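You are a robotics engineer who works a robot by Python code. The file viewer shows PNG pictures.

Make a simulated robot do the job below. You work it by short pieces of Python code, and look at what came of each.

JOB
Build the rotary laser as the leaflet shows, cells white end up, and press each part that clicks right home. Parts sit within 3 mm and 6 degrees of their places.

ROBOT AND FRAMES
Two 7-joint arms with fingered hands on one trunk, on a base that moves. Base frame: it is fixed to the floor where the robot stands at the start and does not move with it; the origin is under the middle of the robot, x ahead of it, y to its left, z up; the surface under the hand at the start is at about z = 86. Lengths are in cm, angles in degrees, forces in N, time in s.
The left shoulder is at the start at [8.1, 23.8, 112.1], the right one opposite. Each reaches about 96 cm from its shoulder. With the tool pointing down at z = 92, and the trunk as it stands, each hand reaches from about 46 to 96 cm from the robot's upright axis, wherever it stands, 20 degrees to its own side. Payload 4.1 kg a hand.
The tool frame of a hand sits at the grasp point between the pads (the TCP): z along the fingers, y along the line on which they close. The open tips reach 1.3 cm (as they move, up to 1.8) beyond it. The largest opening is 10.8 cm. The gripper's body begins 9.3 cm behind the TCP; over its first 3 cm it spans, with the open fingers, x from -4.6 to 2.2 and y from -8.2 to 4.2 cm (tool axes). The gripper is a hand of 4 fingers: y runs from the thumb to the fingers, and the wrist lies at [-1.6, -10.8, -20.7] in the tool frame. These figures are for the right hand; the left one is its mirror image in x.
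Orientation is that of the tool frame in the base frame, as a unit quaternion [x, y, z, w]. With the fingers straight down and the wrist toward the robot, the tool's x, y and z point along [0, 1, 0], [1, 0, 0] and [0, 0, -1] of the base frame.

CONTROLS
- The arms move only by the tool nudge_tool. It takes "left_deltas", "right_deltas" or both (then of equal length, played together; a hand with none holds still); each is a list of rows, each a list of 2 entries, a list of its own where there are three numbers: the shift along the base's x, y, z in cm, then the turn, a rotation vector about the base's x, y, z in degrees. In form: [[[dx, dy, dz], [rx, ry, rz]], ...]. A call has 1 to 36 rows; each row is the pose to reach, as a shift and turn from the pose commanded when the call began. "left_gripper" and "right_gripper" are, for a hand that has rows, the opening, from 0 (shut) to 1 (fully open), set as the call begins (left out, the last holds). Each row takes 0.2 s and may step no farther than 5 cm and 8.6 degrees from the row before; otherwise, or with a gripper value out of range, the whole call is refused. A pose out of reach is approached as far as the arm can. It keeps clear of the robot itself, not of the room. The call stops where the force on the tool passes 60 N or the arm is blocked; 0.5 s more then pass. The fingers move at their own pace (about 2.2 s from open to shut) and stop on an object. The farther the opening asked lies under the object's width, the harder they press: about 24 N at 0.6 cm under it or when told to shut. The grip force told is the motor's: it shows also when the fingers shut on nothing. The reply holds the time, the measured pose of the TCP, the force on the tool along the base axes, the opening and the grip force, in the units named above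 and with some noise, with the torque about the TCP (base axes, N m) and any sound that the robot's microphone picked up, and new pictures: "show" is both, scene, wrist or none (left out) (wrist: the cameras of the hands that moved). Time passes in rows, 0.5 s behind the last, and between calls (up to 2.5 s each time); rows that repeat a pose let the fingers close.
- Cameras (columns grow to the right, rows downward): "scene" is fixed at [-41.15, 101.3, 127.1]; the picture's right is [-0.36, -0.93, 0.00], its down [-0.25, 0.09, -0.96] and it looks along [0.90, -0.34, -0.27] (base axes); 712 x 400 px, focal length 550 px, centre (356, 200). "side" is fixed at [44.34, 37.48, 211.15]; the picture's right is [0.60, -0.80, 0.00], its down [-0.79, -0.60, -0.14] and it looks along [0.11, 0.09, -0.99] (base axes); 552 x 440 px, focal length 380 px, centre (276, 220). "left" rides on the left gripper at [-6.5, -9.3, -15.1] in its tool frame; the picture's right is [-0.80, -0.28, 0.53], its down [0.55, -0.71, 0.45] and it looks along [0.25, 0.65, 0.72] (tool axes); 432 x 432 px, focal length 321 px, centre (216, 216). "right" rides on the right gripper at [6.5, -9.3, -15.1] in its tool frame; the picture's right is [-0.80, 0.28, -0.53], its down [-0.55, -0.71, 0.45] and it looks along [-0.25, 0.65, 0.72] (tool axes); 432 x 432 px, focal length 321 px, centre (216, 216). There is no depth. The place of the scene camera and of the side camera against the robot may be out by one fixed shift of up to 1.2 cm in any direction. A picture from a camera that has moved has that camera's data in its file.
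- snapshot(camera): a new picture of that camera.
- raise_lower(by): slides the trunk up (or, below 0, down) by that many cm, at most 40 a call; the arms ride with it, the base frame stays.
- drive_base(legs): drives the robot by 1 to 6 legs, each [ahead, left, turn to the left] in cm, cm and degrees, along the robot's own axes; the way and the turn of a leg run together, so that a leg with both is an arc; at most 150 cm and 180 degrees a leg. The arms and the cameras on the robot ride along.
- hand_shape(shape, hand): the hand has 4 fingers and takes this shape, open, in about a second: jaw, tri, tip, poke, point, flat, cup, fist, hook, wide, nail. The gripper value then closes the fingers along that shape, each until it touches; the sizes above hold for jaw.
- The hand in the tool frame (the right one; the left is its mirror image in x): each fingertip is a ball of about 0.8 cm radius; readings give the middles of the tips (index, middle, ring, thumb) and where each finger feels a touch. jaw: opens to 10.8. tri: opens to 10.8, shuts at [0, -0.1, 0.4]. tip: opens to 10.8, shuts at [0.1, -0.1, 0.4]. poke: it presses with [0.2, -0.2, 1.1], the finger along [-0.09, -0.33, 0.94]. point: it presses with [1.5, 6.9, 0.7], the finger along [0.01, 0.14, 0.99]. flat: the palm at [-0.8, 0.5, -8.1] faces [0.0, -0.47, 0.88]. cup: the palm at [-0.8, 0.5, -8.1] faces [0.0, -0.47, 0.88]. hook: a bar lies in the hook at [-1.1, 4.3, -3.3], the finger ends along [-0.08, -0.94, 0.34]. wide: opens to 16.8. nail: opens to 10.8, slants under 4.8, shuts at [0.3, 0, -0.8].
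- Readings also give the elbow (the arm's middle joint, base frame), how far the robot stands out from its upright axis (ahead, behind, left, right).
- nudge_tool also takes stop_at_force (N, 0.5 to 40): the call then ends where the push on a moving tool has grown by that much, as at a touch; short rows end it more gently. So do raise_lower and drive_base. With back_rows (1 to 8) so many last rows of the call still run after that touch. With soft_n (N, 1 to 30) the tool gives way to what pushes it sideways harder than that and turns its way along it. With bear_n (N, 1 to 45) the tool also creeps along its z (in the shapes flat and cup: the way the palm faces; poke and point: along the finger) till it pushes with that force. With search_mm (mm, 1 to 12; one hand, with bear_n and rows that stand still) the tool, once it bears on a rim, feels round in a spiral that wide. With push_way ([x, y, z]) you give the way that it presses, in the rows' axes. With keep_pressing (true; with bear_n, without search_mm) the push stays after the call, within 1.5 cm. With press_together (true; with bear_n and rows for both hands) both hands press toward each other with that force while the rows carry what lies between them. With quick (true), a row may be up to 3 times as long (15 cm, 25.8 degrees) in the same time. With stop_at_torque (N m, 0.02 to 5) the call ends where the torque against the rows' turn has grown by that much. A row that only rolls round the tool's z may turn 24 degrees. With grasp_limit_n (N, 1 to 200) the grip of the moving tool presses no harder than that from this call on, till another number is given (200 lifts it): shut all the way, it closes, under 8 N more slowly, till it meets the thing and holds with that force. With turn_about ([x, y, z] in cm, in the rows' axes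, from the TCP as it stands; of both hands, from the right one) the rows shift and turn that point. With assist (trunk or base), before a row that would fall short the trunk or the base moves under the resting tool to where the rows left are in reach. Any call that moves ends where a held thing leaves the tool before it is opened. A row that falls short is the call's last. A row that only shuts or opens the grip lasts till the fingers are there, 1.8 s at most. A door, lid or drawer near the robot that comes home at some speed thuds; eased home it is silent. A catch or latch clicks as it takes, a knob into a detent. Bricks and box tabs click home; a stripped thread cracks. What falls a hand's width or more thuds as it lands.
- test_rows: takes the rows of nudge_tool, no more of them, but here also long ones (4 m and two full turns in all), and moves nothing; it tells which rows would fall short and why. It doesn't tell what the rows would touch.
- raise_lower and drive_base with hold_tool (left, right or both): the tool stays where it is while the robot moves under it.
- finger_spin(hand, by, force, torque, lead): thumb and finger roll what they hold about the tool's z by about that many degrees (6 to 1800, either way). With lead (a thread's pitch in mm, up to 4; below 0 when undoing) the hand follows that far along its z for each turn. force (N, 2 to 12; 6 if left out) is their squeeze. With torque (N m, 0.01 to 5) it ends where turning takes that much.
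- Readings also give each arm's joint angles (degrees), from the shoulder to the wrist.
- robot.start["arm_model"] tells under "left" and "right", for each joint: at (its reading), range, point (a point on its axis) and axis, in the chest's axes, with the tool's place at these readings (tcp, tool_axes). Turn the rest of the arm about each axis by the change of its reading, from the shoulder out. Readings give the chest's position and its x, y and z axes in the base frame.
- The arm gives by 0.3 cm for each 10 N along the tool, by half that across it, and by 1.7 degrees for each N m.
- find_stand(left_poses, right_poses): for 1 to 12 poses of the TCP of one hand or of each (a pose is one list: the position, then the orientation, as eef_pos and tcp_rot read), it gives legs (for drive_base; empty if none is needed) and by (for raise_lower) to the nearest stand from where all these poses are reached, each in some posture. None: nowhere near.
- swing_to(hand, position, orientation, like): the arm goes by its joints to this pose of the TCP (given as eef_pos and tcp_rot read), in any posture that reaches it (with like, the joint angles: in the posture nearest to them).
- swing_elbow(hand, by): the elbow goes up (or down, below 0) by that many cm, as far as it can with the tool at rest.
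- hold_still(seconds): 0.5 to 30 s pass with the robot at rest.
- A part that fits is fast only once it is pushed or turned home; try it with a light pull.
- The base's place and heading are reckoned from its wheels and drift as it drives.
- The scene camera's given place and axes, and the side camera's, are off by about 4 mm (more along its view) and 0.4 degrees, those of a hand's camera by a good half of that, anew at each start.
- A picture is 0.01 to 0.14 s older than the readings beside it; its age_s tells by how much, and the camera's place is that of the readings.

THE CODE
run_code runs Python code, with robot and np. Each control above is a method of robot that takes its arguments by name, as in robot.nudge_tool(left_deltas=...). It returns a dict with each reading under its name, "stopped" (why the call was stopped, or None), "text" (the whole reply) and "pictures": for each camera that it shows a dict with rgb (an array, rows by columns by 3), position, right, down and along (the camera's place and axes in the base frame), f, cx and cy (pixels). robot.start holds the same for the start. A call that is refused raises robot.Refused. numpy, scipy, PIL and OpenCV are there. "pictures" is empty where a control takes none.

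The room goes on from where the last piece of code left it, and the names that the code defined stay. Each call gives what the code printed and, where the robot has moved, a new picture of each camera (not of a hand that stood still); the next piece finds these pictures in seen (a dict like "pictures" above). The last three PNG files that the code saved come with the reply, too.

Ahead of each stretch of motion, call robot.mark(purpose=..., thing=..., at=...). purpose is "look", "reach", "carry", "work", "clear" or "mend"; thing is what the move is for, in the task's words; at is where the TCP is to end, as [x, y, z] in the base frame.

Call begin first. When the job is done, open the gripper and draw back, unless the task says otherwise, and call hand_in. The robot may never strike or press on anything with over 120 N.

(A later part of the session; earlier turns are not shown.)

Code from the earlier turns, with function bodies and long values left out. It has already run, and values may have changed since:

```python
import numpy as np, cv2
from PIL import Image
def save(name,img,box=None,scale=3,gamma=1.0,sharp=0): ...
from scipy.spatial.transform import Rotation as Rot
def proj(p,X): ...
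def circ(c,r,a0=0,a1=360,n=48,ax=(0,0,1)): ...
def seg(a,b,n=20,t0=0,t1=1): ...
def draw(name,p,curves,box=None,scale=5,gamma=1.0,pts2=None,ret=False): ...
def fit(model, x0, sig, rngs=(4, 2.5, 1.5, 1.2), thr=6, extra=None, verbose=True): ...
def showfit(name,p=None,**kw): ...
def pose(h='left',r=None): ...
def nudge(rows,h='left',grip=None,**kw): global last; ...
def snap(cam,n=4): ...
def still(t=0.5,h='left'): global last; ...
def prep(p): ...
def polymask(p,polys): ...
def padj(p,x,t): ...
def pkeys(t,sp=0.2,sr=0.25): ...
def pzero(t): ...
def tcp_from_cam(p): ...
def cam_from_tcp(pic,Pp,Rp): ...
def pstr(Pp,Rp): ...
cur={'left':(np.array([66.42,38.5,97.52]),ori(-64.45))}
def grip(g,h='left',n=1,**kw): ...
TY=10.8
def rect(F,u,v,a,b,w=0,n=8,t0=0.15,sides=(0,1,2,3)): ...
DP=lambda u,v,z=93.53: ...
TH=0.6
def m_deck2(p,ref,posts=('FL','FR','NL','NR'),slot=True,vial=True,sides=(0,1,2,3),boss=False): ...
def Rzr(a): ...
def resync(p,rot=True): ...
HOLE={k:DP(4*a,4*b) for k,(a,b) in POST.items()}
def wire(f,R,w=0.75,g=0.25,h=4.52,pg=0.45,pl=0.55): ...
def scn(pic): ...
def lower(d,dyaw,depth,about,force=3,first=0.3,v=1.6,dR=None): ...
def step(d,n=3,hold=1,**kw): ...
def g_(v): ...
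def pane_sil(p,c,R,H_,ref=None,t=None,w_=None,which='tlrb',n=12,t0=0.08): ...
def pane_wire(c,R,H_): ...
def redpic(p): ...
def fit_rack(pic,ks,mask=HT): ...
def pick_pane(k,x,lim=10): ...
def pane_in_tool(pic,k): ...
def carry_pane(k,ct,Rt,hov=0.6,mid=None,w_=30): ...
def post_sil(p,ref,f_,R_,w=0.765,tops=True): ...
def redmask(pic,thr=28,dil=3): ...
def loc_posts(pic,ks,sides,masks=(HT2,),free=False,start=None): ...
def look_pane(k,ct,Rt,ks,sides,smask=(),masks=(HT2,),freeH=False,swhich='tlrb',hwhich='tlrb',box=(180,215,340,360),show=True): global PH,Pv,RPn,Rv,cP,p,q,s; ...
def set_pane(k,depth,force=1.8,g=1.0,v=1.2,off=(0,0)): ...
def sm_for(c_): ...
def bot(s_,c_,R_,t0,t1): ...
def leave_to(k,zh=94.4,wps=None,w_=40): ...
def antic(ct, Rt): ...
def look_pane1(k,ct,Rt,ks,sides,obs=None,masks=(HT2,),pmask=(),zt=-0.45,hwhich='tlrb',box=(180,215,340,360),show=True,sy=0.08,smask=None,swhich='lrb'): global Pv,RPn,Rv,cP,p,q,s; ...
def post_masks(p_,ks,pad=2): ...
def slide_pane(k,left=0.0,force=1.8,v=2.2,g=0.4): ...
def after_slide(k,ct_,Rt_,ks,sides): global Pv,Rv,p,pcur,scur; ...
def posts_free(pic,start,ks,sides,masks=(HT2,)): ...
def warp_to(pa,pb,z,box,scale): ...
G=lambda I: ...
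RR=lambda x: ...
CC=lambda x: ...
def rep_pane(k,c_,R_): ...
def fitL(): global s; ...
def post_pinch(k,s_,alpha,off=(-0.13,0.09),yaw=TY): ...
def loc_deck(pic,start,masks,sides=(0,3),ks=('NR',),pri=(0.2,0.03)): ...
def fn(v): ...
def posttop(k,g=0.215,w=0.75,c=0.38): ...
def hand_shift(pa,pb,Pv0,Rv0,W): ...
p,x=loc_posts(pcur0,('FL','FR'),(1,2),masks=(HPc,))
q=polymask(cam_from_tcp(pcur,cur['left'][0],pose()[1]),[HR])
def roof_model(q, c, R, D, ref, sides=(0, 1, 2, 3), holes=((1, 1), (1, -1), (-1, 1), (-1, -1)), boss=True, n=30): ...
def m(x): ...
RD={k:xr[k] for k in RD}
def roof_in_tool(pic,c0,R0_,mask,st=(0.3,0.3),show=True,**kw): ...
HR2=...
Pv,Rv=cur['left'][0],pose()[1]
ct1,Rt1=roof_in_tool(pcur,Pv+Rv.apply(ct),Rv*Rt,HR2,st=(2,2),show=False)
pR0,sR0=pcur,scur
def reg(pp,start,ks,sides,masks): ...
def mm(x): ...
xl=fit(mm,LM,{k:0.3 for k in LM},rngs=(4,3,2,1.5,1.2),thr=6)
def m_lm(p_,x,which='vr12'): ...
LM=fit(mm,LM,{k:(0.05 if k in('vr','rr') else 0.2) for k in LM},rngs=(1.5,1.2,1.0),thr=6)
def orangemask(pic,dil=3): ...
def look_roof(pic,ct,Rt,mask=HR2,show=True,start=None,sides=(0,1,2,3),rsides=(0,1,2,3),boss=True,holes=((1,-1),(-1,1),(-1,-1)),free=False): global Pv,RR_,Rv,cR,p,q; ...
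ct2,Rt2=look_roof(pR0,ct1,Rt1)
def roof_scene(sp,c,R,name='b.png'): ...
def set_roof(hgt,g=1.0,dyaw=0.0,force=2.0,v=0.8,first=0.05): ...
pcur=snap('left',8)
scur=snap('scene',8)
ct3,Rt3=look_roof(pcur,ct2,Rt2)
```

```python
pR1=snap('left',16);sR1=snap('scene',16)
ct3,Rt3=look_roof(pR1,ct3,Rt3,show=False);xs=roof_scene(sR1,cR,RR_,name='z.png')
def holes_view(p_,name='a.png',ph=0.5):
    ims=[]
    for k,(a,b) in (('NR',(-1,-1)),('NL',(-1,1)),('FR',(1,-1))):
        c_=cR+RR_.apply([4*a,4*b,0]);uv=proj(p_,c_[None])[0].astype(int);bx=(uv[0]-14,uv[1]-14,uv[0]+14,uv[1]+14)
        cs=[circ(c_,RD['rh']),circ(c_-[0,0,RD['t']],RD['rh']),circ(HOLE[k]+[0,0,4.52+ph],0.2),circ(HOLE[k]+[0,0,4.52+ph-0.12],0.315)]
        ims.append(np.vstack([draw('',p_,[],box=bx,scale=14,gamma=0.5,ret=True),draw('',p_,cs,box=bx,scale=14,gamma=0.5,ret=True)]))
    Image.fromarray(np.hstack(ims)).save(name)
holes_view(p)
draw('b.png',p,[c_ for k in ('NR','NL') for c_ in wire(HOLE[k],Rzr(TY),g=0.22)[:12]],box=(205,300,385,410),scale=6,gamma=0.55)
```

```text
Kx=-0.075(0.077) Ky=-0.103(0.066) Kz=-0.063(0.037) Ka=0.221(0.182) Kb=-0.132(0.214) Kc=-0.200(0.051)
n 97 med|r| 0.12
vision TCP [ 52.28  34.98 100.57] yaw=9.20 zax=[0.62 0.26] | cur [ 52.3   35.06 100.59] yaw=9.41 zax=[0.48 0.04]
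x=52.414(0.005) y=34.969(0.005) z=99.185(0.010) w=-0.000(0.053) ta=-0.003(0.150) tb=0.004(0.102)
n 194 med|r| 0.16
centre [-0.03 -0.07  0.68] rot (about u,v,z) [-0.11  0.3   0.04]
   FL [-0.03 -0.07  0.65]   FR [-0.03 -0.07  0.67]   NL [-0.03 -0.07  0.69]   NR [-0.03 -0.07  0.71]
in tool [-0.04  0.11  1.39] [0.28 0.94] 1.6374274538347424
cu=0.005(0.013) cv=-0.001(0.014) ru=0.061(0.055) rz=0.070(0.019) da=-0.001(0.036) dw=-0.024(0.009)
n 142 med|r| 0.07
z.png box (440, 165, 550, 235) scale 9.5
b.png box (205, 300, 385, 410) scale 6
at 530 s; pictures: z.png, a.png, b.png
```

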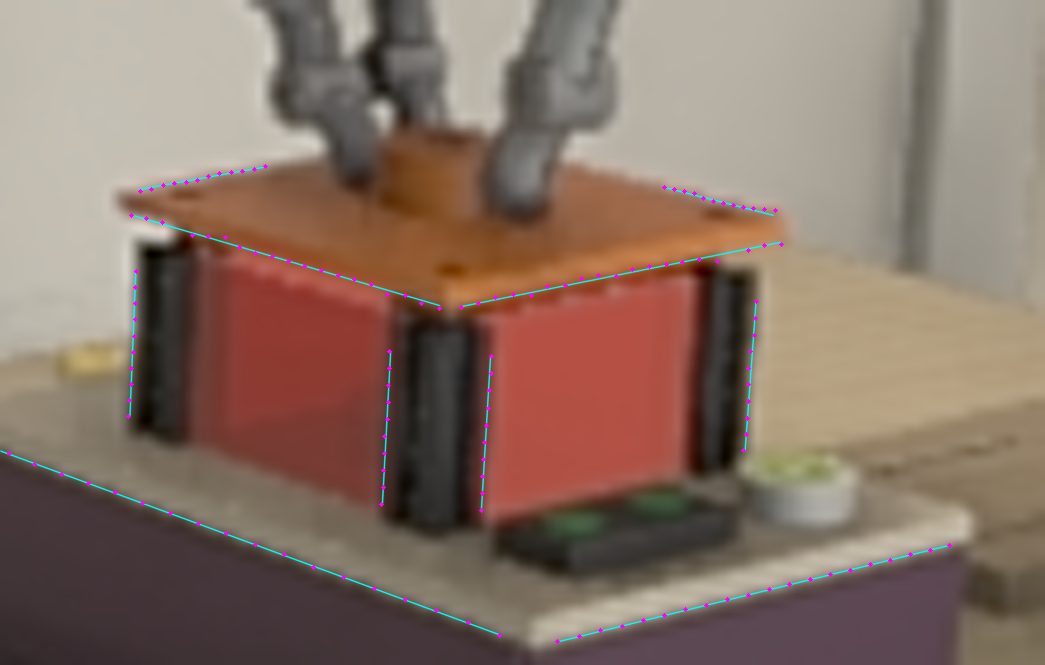

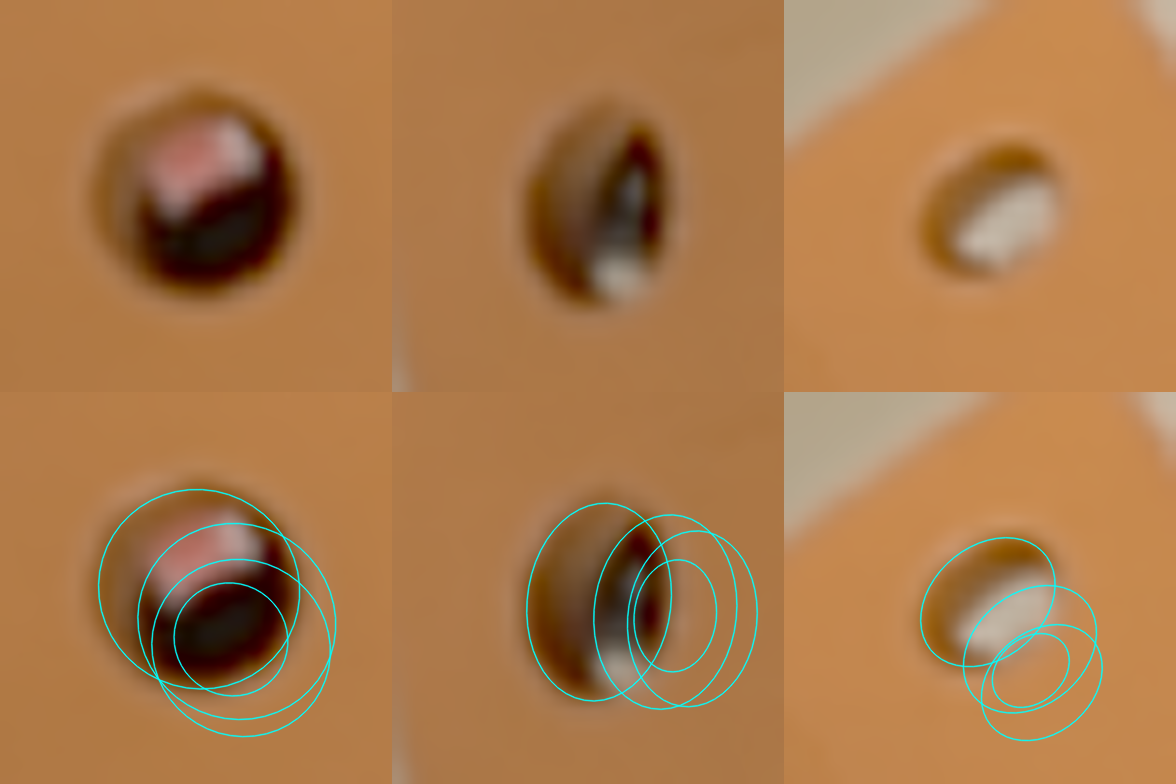

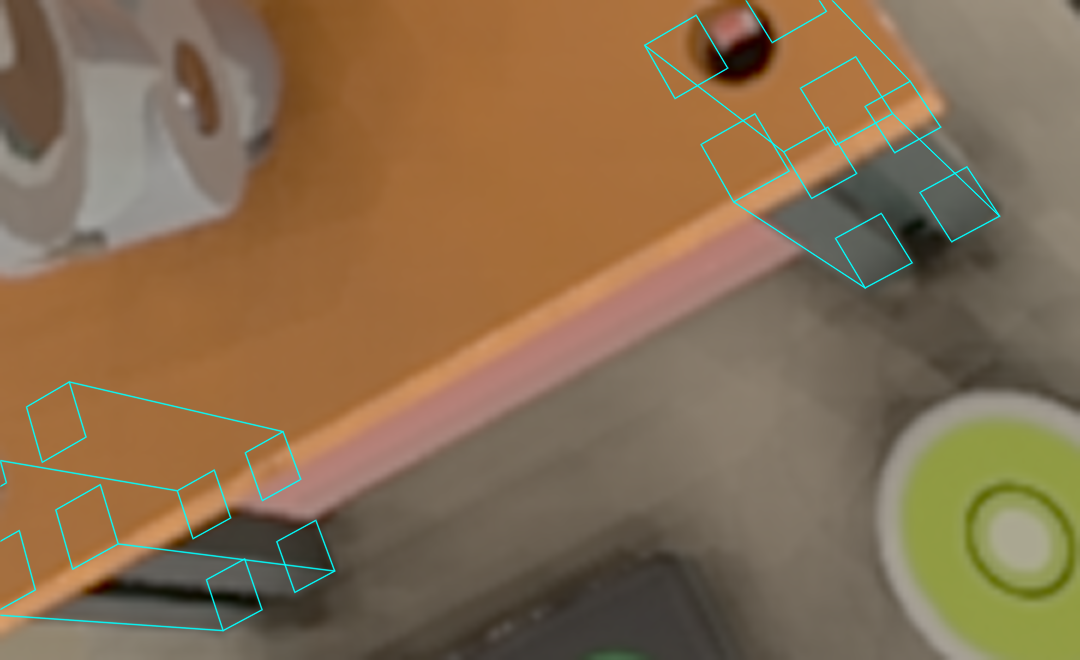

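```python
resync(p,rot=False)
d=Rzr(TY).apply([0.025,0.075,0])
r=lower(d[:2],0,0.27,cur['left'][0],force=2.5,first=0.03,v=0.35)
r=still(0.5)
pcur=snap('left',10);scur=snap('scene',8)
ct4,Rt4=look_roof(pcur,ct3,Rt3,show=False);xs=roof_scene(scur,cR,RR_,name='z.png');holes_view(p)
```

```text
t=531.5 stop=None pos=[ 52.44  35.1  100.31] yaw=9.41 z_axis=[0.48 0.04] F=[-0.6, 0.2, -0.3] T=[-0.01, 0.0, 0.03] gap=2.5 grip=5.2
   | left_touch: [[-0.81, 1.37, 0.38], [0.75, 1.37, 0.46], -, [-0.09, -1.52, 0.28]]
   | left joints allow a turn about the tool's z of: [250.0, -90.0]
went down 0.29 None
t=532.0 stop=None pos=[ 52.44  35.1  100.31] yaw=9.41 z_axis=[0.48 0.04] F=[0.1, 0.4, -0.2] T=[0.0, 0.0, 0.02] gap=2.5 grip=4.9
   | left_mean force: [0.07, -0.18, -1.05]
   | left_touch: [[-0.85, 1.32, 0.39], [0.74, 1.27, 0.41], -, [-0.11, -1.57, 0.28]]
Kx=-0.113(0.049) Ky=-0.016(0.063) Kz=0.009(0.039) Ka=0.255(0.178) Kb=-0.331(0.138) Kc=-0.134(0.050)
n 97 med|r| 0.12
vision TCP [ 52.28  35.09 100.39] yaw=9.27 zax=[0.82 0.29] | cur [ 52.29  35.06 100.3 ] yaw=9.41 zax=[0.48 0.04]
x=52.419(0.005) y=35.078(0.005) z=99.009(0.009) w=0.000(0.054) ta=0.036(0.149) tb=-0.031(0.102)
n 192 med|r| 0.16
centre [-0.    0.04  0.5 ] rot (about u,v,z) [-0.09  0.06  0.11]
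   FL [-0.01  0.04  0.49]   FR [0.01 0.04 0.5 ]   NL [-0.01  0.03  0.5 ]   NR [0.01 0.03 0.51]
in tool [-0.04  0.11  1.39] [0.25 0.91] 1.637584076584128
cu=0.004(0.013) cv=-0.001(0.014) ru=-0.076(0.072) rz=-0.016(0.023) da=0.071(0.045) dw=-0.024(0.009)
n 144 med|r| 0.11
z.png box (440, 165, 550, 235) scale 9.5
at 532 s; pictures: scene, side, z.png, a.png
```

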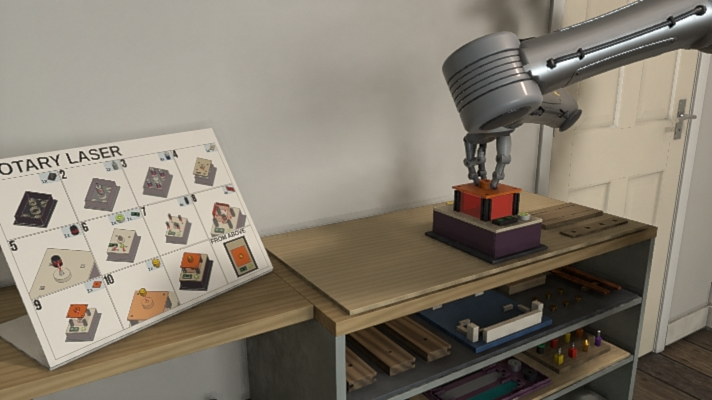

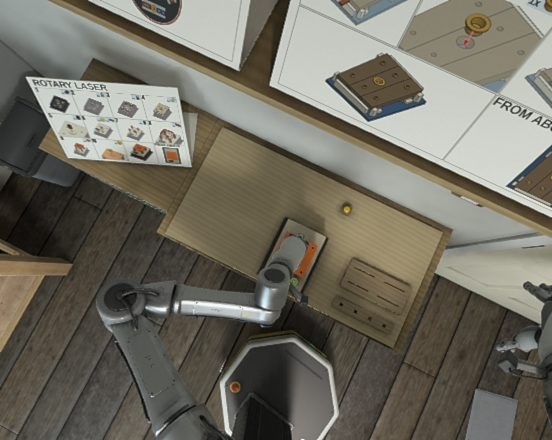

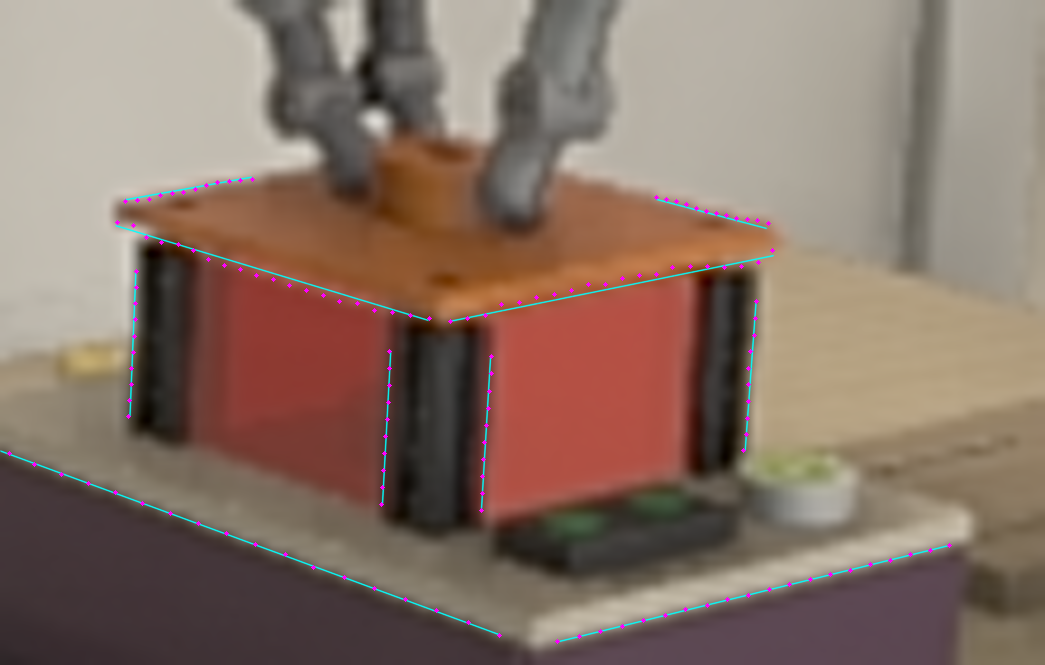

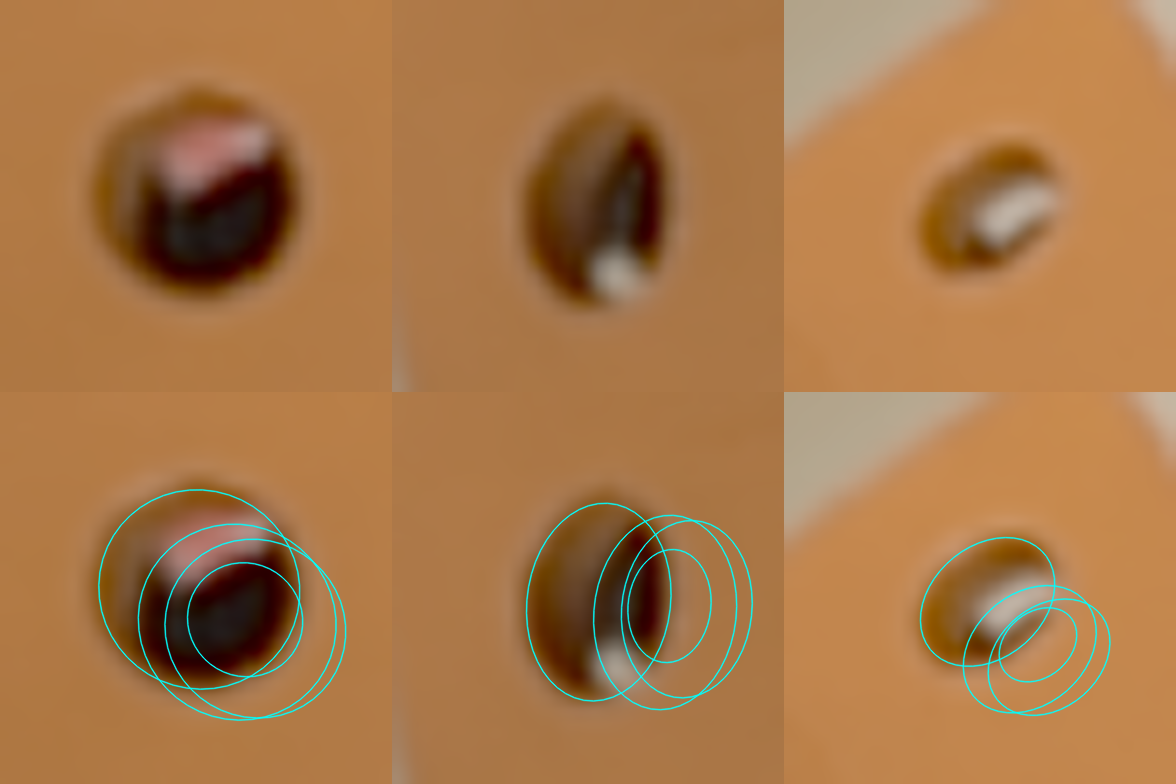

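```python
resync(p,rot=False)
d=Rzr(TY).apply([-0.015,-0.03,0])
r=step([d[0],d[1],-0.18],n=4,hold=4)
pcur=snap('left',10);scur=snap('scene',8)
ct5,Rt5=look_roof(pcur,ct4,Rt4,show=False);holes_view(p)
save('z.png',scur['rgb'],(440,165,550,235),9.5,0.7)
```

```text
t=533.7 stop=None pos=[ 52.52  35.12 100.16] yaw=9.41 z_axis=[0.48 0.04] F=[-0.7, -0.7, -0.6] T=[-0.01, -0.01, 0.0] gap=2.4 grip=5.5
   | left_mean force: [-0.14, -0.35, -0.71]
   | left_touch: [[-0.7, 1.29, 0.38], [0.7, 1.26, 0.42], -, [-0.1, -1.6, 0.31]]
   | left joints allow a turn about the tool's z of: [250.0, -90.0]
   heard None
Kx=-0.080(0.048) Ky=0.002(0.061) Kz=-0.129(0.038) Ka=0.209(0.174) Kb=-0.340(0.134) Kc=-0.163(0.050)
n 97 med|r| 0.13
vision TCP [ 52.3   35.09 100.16] yaw=9.24 zax=[0.83 0.25] | cur [ 52.27  35.06 100.21] yaw=9.41 zax=[0.48 0.04]
x=52.404(0.006) y=35.068(0.005) z=98.781(0.010) w=0.254(0.053) ta=0.162(0.158) tb=-0.873(0.103)
n 195 med|r| 0.19
centre [-0.01  0.03  0.27] rot (about u,v,z) [-0.14 -0.83  0.33]
   FL [-0.04  0.05  0.32]   FR [0.01 0.05 0.34]   NL [-0.04  0.    0.21]   NR [0.01 0.   0.23]
in tool [-0.04  0.08  1.38] [0.22 0.02] 1.892894159058906
at 534 s; pictures: scene, side, a.png, z.png
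```

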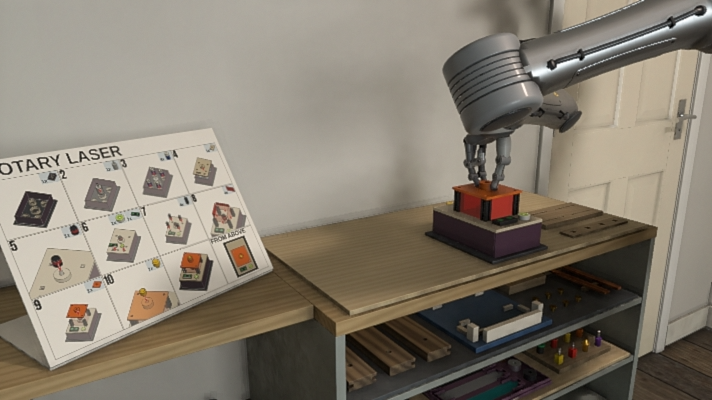

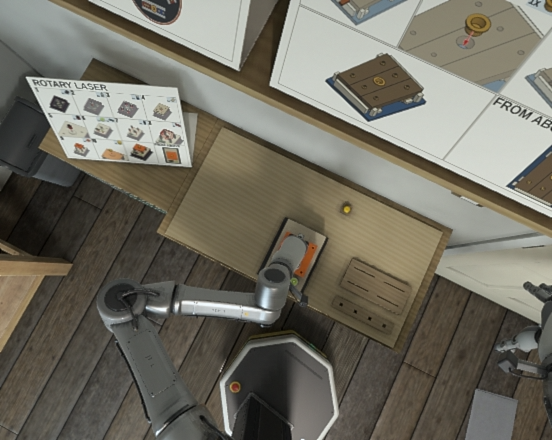

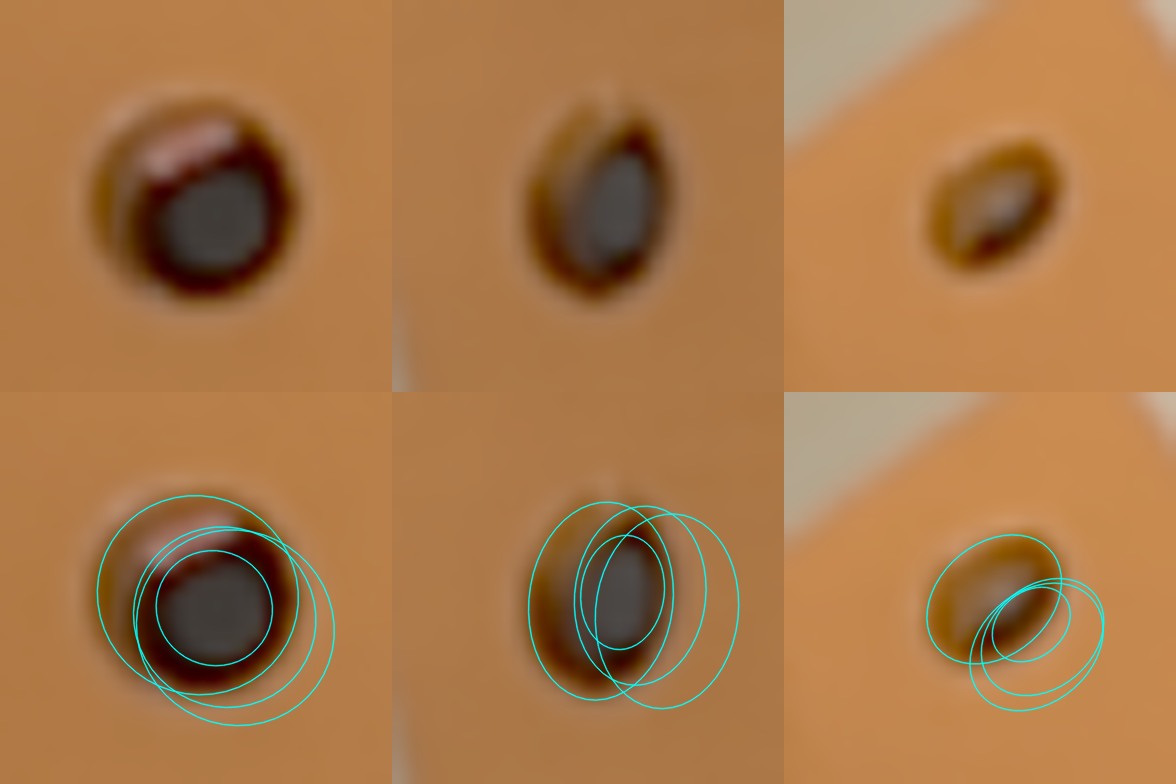

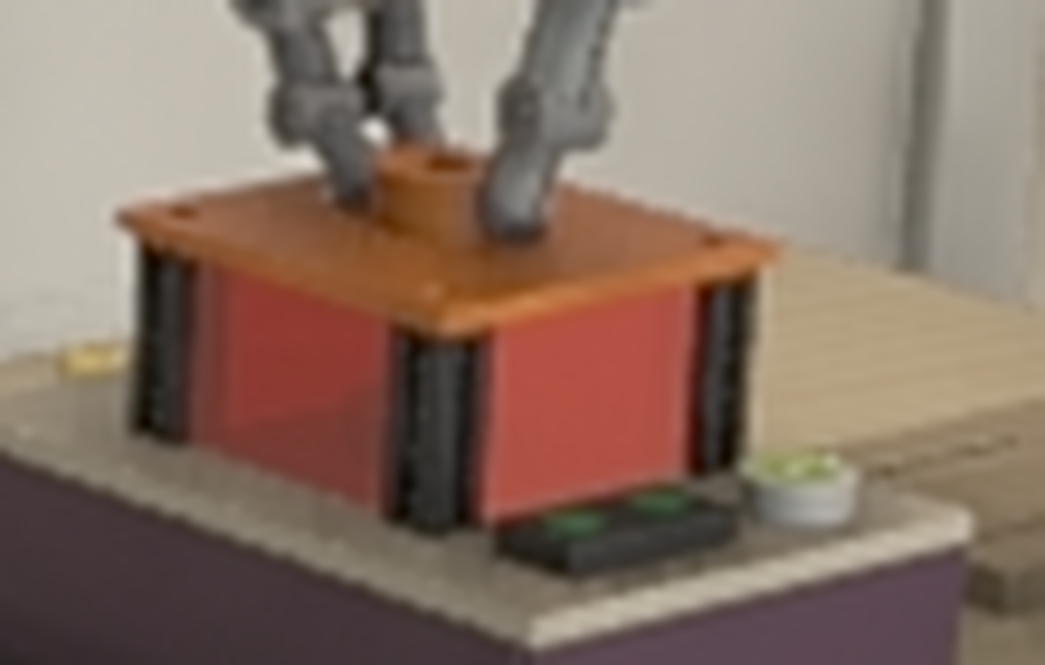

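```python
robot.mark(purpose="work",thing="orange roof",at=[52.3,35.05,99.7])
r=grip(3.3,n=3);print(r.get('heard'))
pcur=snap('left',10);scur=snap('scene',8)
HR3=[(0,140),(95,115),(135,122),(150,140),(190,155),(200,170),(222,195),(238,230),(238,246),(226,250),(212,260),(197,268),(203,288),(216,305),(244,303),(257,320),(256,342),(247,353),(205,362),(150,366),(135,343),(72,292),(0,375)]
ct6,Rt6=look_roof(pcur,ct5+[0,0,0.1],Rt5,mask=HR3,show=False);holes_view(p)
save('z.png',scur['rgb'],(440,165,550,235),9.5,0.7)
```

```text
t=535.4 stop=None pos=[ 52.47  35.07 100.14] yaw=9.41 z_axis=[0.48 0.04] F=[-1.0, -1.2, -0.2] T=[0.03, -0.03, 0.01] gap=3.24 grip=0.0
   | left_mean force: [0.06, -0.13, -0.33]
   | left joints allow a turn about the tool's z of: [250.0, -90.0]
[[-1.06, 2.43, 0.38], [0.92, 2.41, 0.36], [2.75, -0.68, -6.02], [0.17, -2.49, 0.28]] []
None
Kx=-0.058(0.074) Ky=-0.060(0.065) Kz=-0.144(0.037) Ka=0.246(0.183) Kb=-0.141(0.210) Kc=-0.163(0.049)
n 98 med|r| 0.14
vision TCP [ 52.27  35.04 100.12] yaw=9.24 zax=[0.63 0.28] | cur [ 52.27  35.06 100.21] yaw=9.41 zax=[0.48 0.04]
x=52.360(0.005) y=35.027(0.005) z=98.712(0.010) w=-0.485(0.053) ta=0.249(0.169) tb=0.572(0.107)
n 199 med|r| 0.22
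centre [-0.07 -0.    0.2 ] rot (about u,v,z) [ 0.29 -0.13 -0.15]
   FL [-0.06 -0.01  0.23]   FR [-0.08 -0.01  0.19]   NL [-0.06  0.01  0.22]   NR [-0.08  0.01  0.18]
in tool [-0.03  0.07  1.41] [-0.11  0.54] 1.4042068566951376
at 535 s; pictures: scene, left, side, a.png, z.png
```

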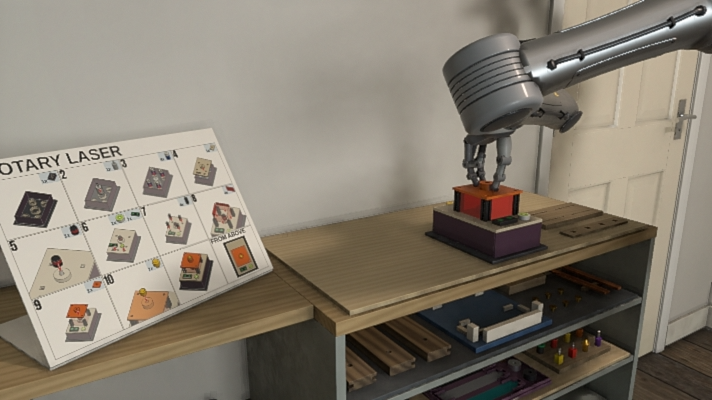

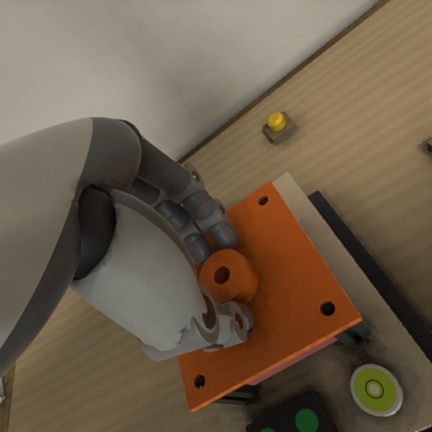

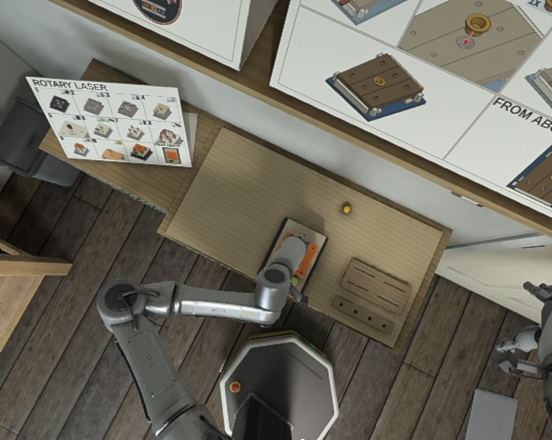

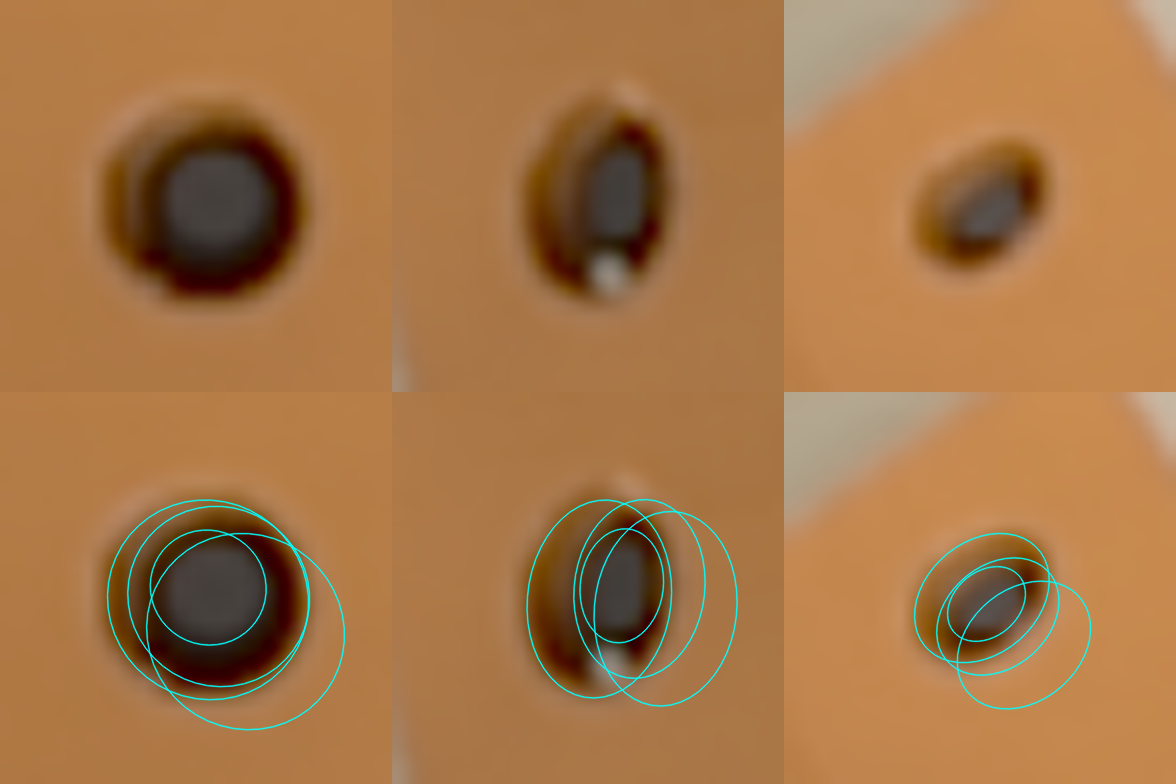

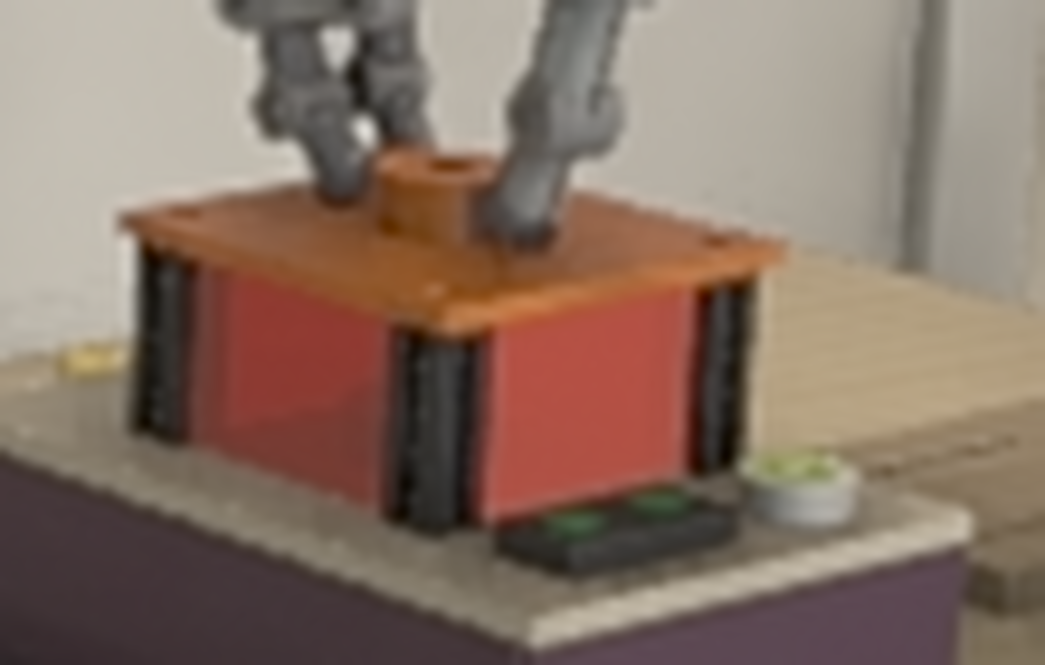

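```python
resync(p,rot=False)
r=step([0,0,-0.25],n=4,hold=4)
pcur=snap('left',6);ct7,Rt7=look_roof(pcur,cR,RR_,mask=HR3,show=False,free=True)
```

```text
t=537.1 stop=None pos=[ 52.48  35.2  100.09] yaw=9.41 z_axis=[ 0.41 -0.05] F=[-1.0, -0.4, 3.4] T=[-0.02, 0.05, -0.02] gap=3.25 grip=0.1
   | left_mean force: [-0.48, -0.35, 2.76]
   | left_touch: [-, [1.45, 2.17, 1.29], -, [-0.17, -2.85, 1.31]]
   | left joints allow a turn about the tool's z of: [250.0, -90.0]
   heard None
Kx=-0.035(0.077) Ky=0.011(0.066) Kz=0.072(0.036) Ka=0.259(0.188) Kb=-0.129(0.219) Kc=-0.191(0.050)
n 97 med|r| 0.15
vision TCP [ 52.3   35.09 100.  ] yaw=9.21 zax=[0.54 0.21] | cur [52.27 35.04 99.87] yaw=9.41 zax=[ 0.41 -0.05]
x=52.412(0.006) y=35.052(0.005) z=98.647(0.010) w=-0.122(0.055) ta=0.164(0.167) tb=-0.670(0.108)
n 199 med|r| 0.2
centre [-0.01  0.01  0.14] rot (about u,v,z) [ 0.32 -0.82 -0.27]
   FL [ 0.01 -0.01  0.22]   FR [-0.03 -0.01  0.17]   NL [0.01 0.03 0.1 ]   NR [-0.03  0.03  0.06]
in tool [-0.06  0.1   1.35] [-0.22 -0.24] 1.3109602962369002
at 537 s; pictures: scene, side
```

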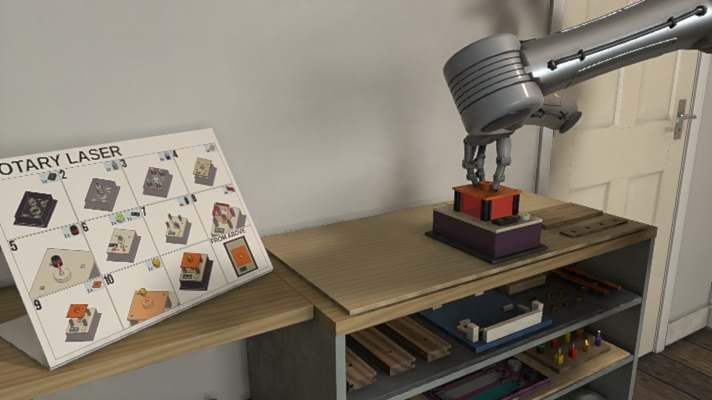

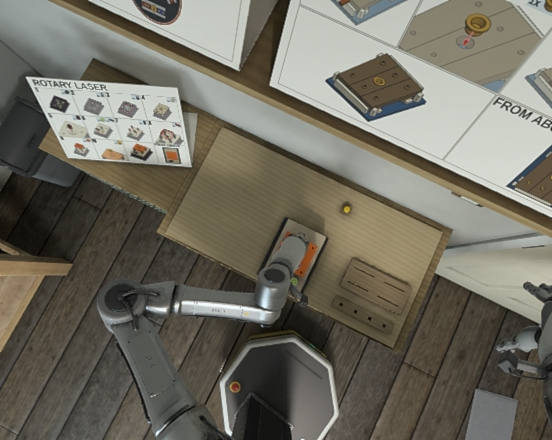

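```python
def step2(d,rv,n=4,hold=4,**kw):
    d=np.array(d,float);rv=np.array(rv,float)
    rows=[[[float(t*min(1,(i+1)/n)) for t in d],[float(t*min(1,(i+1)/n)) for t in rv]] for i in range(n+hold)]
    r=nudge(rows,**kw);cur['left']=(cur['left'][0]+d,Rot.from_rotvec(np.radians(rv))*cur['left'][1]);print('   heard',r.get('heard'));return r
r=step2([0,-0.015,-0.17],Rzr(TY).apply([0,0.8,0]))
pcur=snap('left',6);ct7,Rt7=look_roof(pcur,cR,RR_,mask=HR3,show=False,free=True)
```

```text
t=538.8 stop=None pos=[52.61 35.03 99.92] yaw=9.33 z_axis=[0.07 0.09] F=[0.0, 0.5, 3.9] T=[-0.04, 0.01, -0.01] gap=3.32 grip=0.0
   | left_mean force: [-0.45, 0.23, 4.83]
   | left_touch: [[-1.3, 2.41, 1.36], -, -, [-0.19, -2.6, 1.18]]
   | left joints allow a turn about the tool's z of: [250.0, -90.0]
   | heard: snap
   heard snap
Kx=-0.050(0.050) Ky=0.009(0.067) Kz=0.179(0.034) Ka=0.257(0.189) Kb=-0.257(0.140) Kc=-0.168(0.048)
n 98 med|r| 0.15
vision TCP [52.31 35.08 99.95] yaw=9.16 zax=[0.33 0.34] | cur [52.27 35.02 99.7 ] yaw=9.33 zax=[0.07 0.09]
x=52.391(0.005) y=35.019(0.005) z=98.609(0.009) w=0.035(0.052) ta=-0.198(0.155) tb=0.458(0.103)
n 200 med|r| 0.18
centre [-0.04 -0.01  0.1 ] rot (about u,v,z) [ 0.21 -0.33 -0.24]
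   FL [-0.02 -0.03  0.14]   FR [-0.06 -0.03  0.11]   NL [-0.02  0.    0.09]   NR [-0.06  0.    0.06]
in tool [-0.07  0.06  1.34] [0.06 0.06] 1.397150188158717
at 539 s; pictures: scene, side
```

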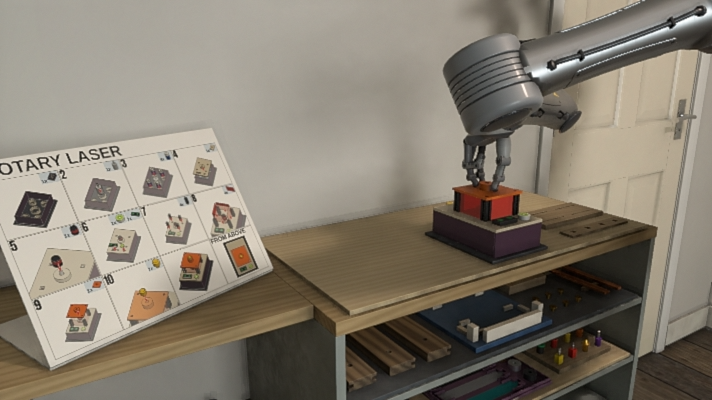

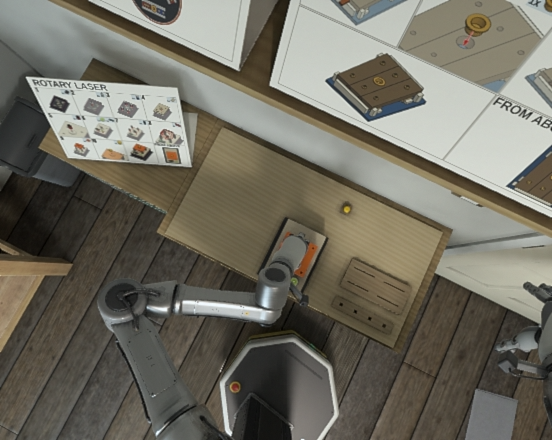

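```python
r=step2([-0.02,0.02,-0.16],Rzr(TY).apply([-0.6,0.2,0]))
pcur=snap('left',10);ct7,Rt7=look_roof(pcur,cR,RR_,mask=HR3,show=False,free=True);holes_view(p)
scur=snap('scene',10);save('z.png',scur['rgb'],(440,165,550,235),9.5,0.7)
```

```text
t=540.9 stop=None pos=[52.56 35.07 99.94] yaw=9.33 z_axis=[ 0.2  -0.47] F=[2.5, 0.0, 9.6] T=[-0.04, -0.13, 0.05] gap=3.26 grip=0.0
   | left_mean force: [2.05, 0.41, 9.26]
   | left_touch: [[-0.98, 2.67, 1.31], -, -, [-0.16, -2.95, 1.27]]
   | left joints allow a turn about the tool's z of: [250.0, -90.0]
   heard None
Kx=0.085(0.072) Ky=0.018(0.072) Kz=0.350(0.040) Ka=0.198(0.202) Kb=-0.205(0.205) Kc=-0.034(0.052)
n 91 med|r| 0.12
vision TCP [52.4  35.11 99.95] yaw=9.30 zax=[ 0.41 -0.27] | cur [52.25 35.04 99.54] yaw=9.33 zax=[ 0.2  -0.47]
x=52.399(0.005) y=35.025(0.005) z=98.591(0.010) w=0.032(0.052) ta=0.045(0.157) tb=0.173(0.103)
n 202 med|r| 0.18
centre [-0.03 -0.01  0.08] rot (about u,v,z) [ 0.29 -0.17 -0.21]
   FL [-0.02 -0.02  0.12]   FR [-0.04 -0.02  0.08]   NL [-0.02  0.    0.09]   NR [-0.04  0.    0.05]
in tool [-0.07 -0.02  1.36] [-0.63  0.19] 1.2954008285745935
at 541 s; pictures: scene, side, a.png, z.png
```

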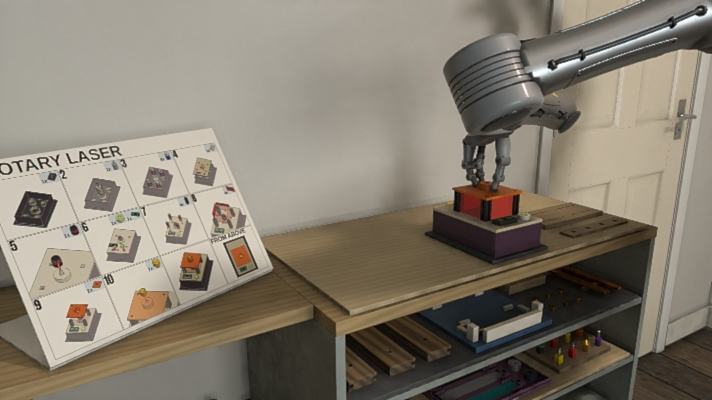

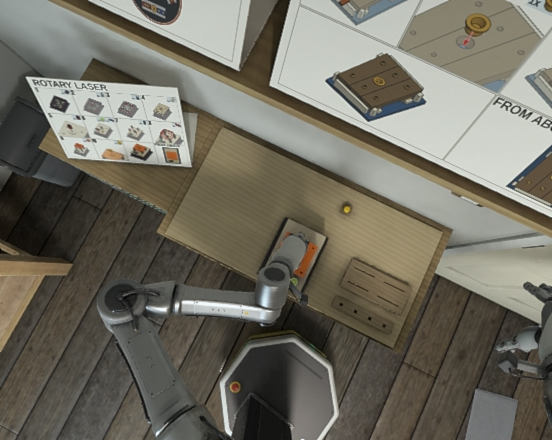

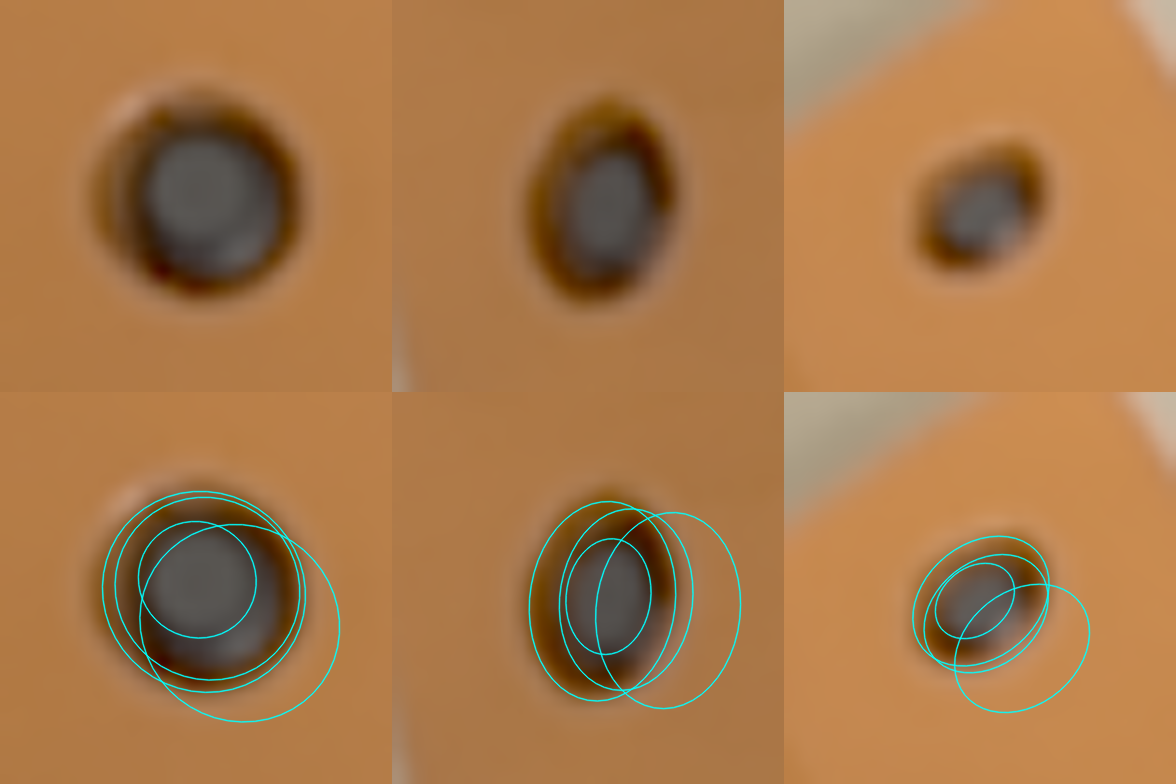

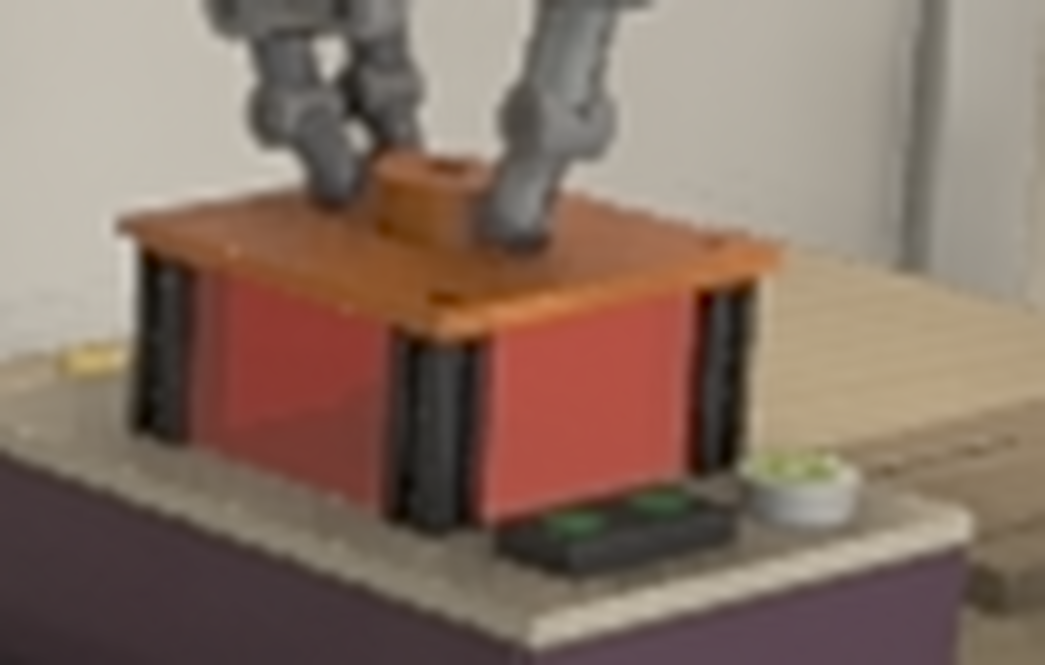

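```python
robot.mark(purpose="clear",thing="orange roof",at=[52.3,35.05,102.5])
r=step2([0.04,-0.01,0.6],[0,0,0],n=4,hold=1)
pcur=snap('left',10);ct7,Rt7=look_roof(pcur,cR,RR_,mask=HR3,show=False,free=True)
pK0=p
uv=proj(p,np.array([[74.89,30.26,88.8]]))[0].astype(int)
save('a.png',pcur['rgb'],(uv[0]-28,uv[1]-25,uv[0]+28,uv[1]+25),16,0.8)
dcur=snap('side',12);save('b.png',dcur['rgb'],(335,197,360,222),30,0.8)
for nm in ('p51','p52','p90','p94'):
    pp=globals()[nm];print(nm,np.round(pp['position'],1),np.round(proj(pp,np.array([[74.89,30.26,88.8]]))[0]))
```

```text
t=542.2 stop=None pos=[ 52.53  35.11 100.2 ] yaw=9.33 z_axis=[-0.21 -0.42] F=[1.0, -0.2, 0.7] T=[-0.01, 0.0, 0.01] gap=3.35 grip=0.0
   | left joints allow a turn about the tool's z of: [250.0, -90.0]
   heard None
Kx=-0.059(0.076) Ky=0.009(0.068) Kz=-0.094(0.035) Ka=0.307(0.188) Kb=-0.150(0.213) Kc=-0.200(0.049)
n 100 med|r| 0.13
vision TCP [ 52.3   35.09 100.11] yaw=9.13 zax=[-0.06 -0.12] | cur [ 52.29  35.03 100.14] yaw=9.33 zax=[-0.21 -0.42]
x=52.406(0.005) y=35.011(0.004) z=98.576(0.009) w=-0.088(0.050) ta=0.040(0.156) tb=-0.019(0.103)
n 201 med|r| 0.14
centre [-0.03 -0.03  0.07] rot (about u,v,z) [ 0.33 -0.2  -0.3 ]
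   FL [-0.01 -0.05  0.1 ]   FR [-0.05 -0.04  0.06]   NL [-0.01 -0.01  0.08]   NR [-0.05 -0.01  0.03]
in tool [-0.1   0.09  1.54] [-0.44 -0.27] 1.3716980421357943
p51 [ 65.3  28.6 106.2] [321. 236.]
p52 [ 65.1  28.5 103.1] [303. 213.]
p90 [ 48.2  32.8 113.2] [307. 136.]
p94 [ 46.4  36.1 112.7] [306. 140.]
at 542 s; pictures: scene, side, a.png, b.png
```

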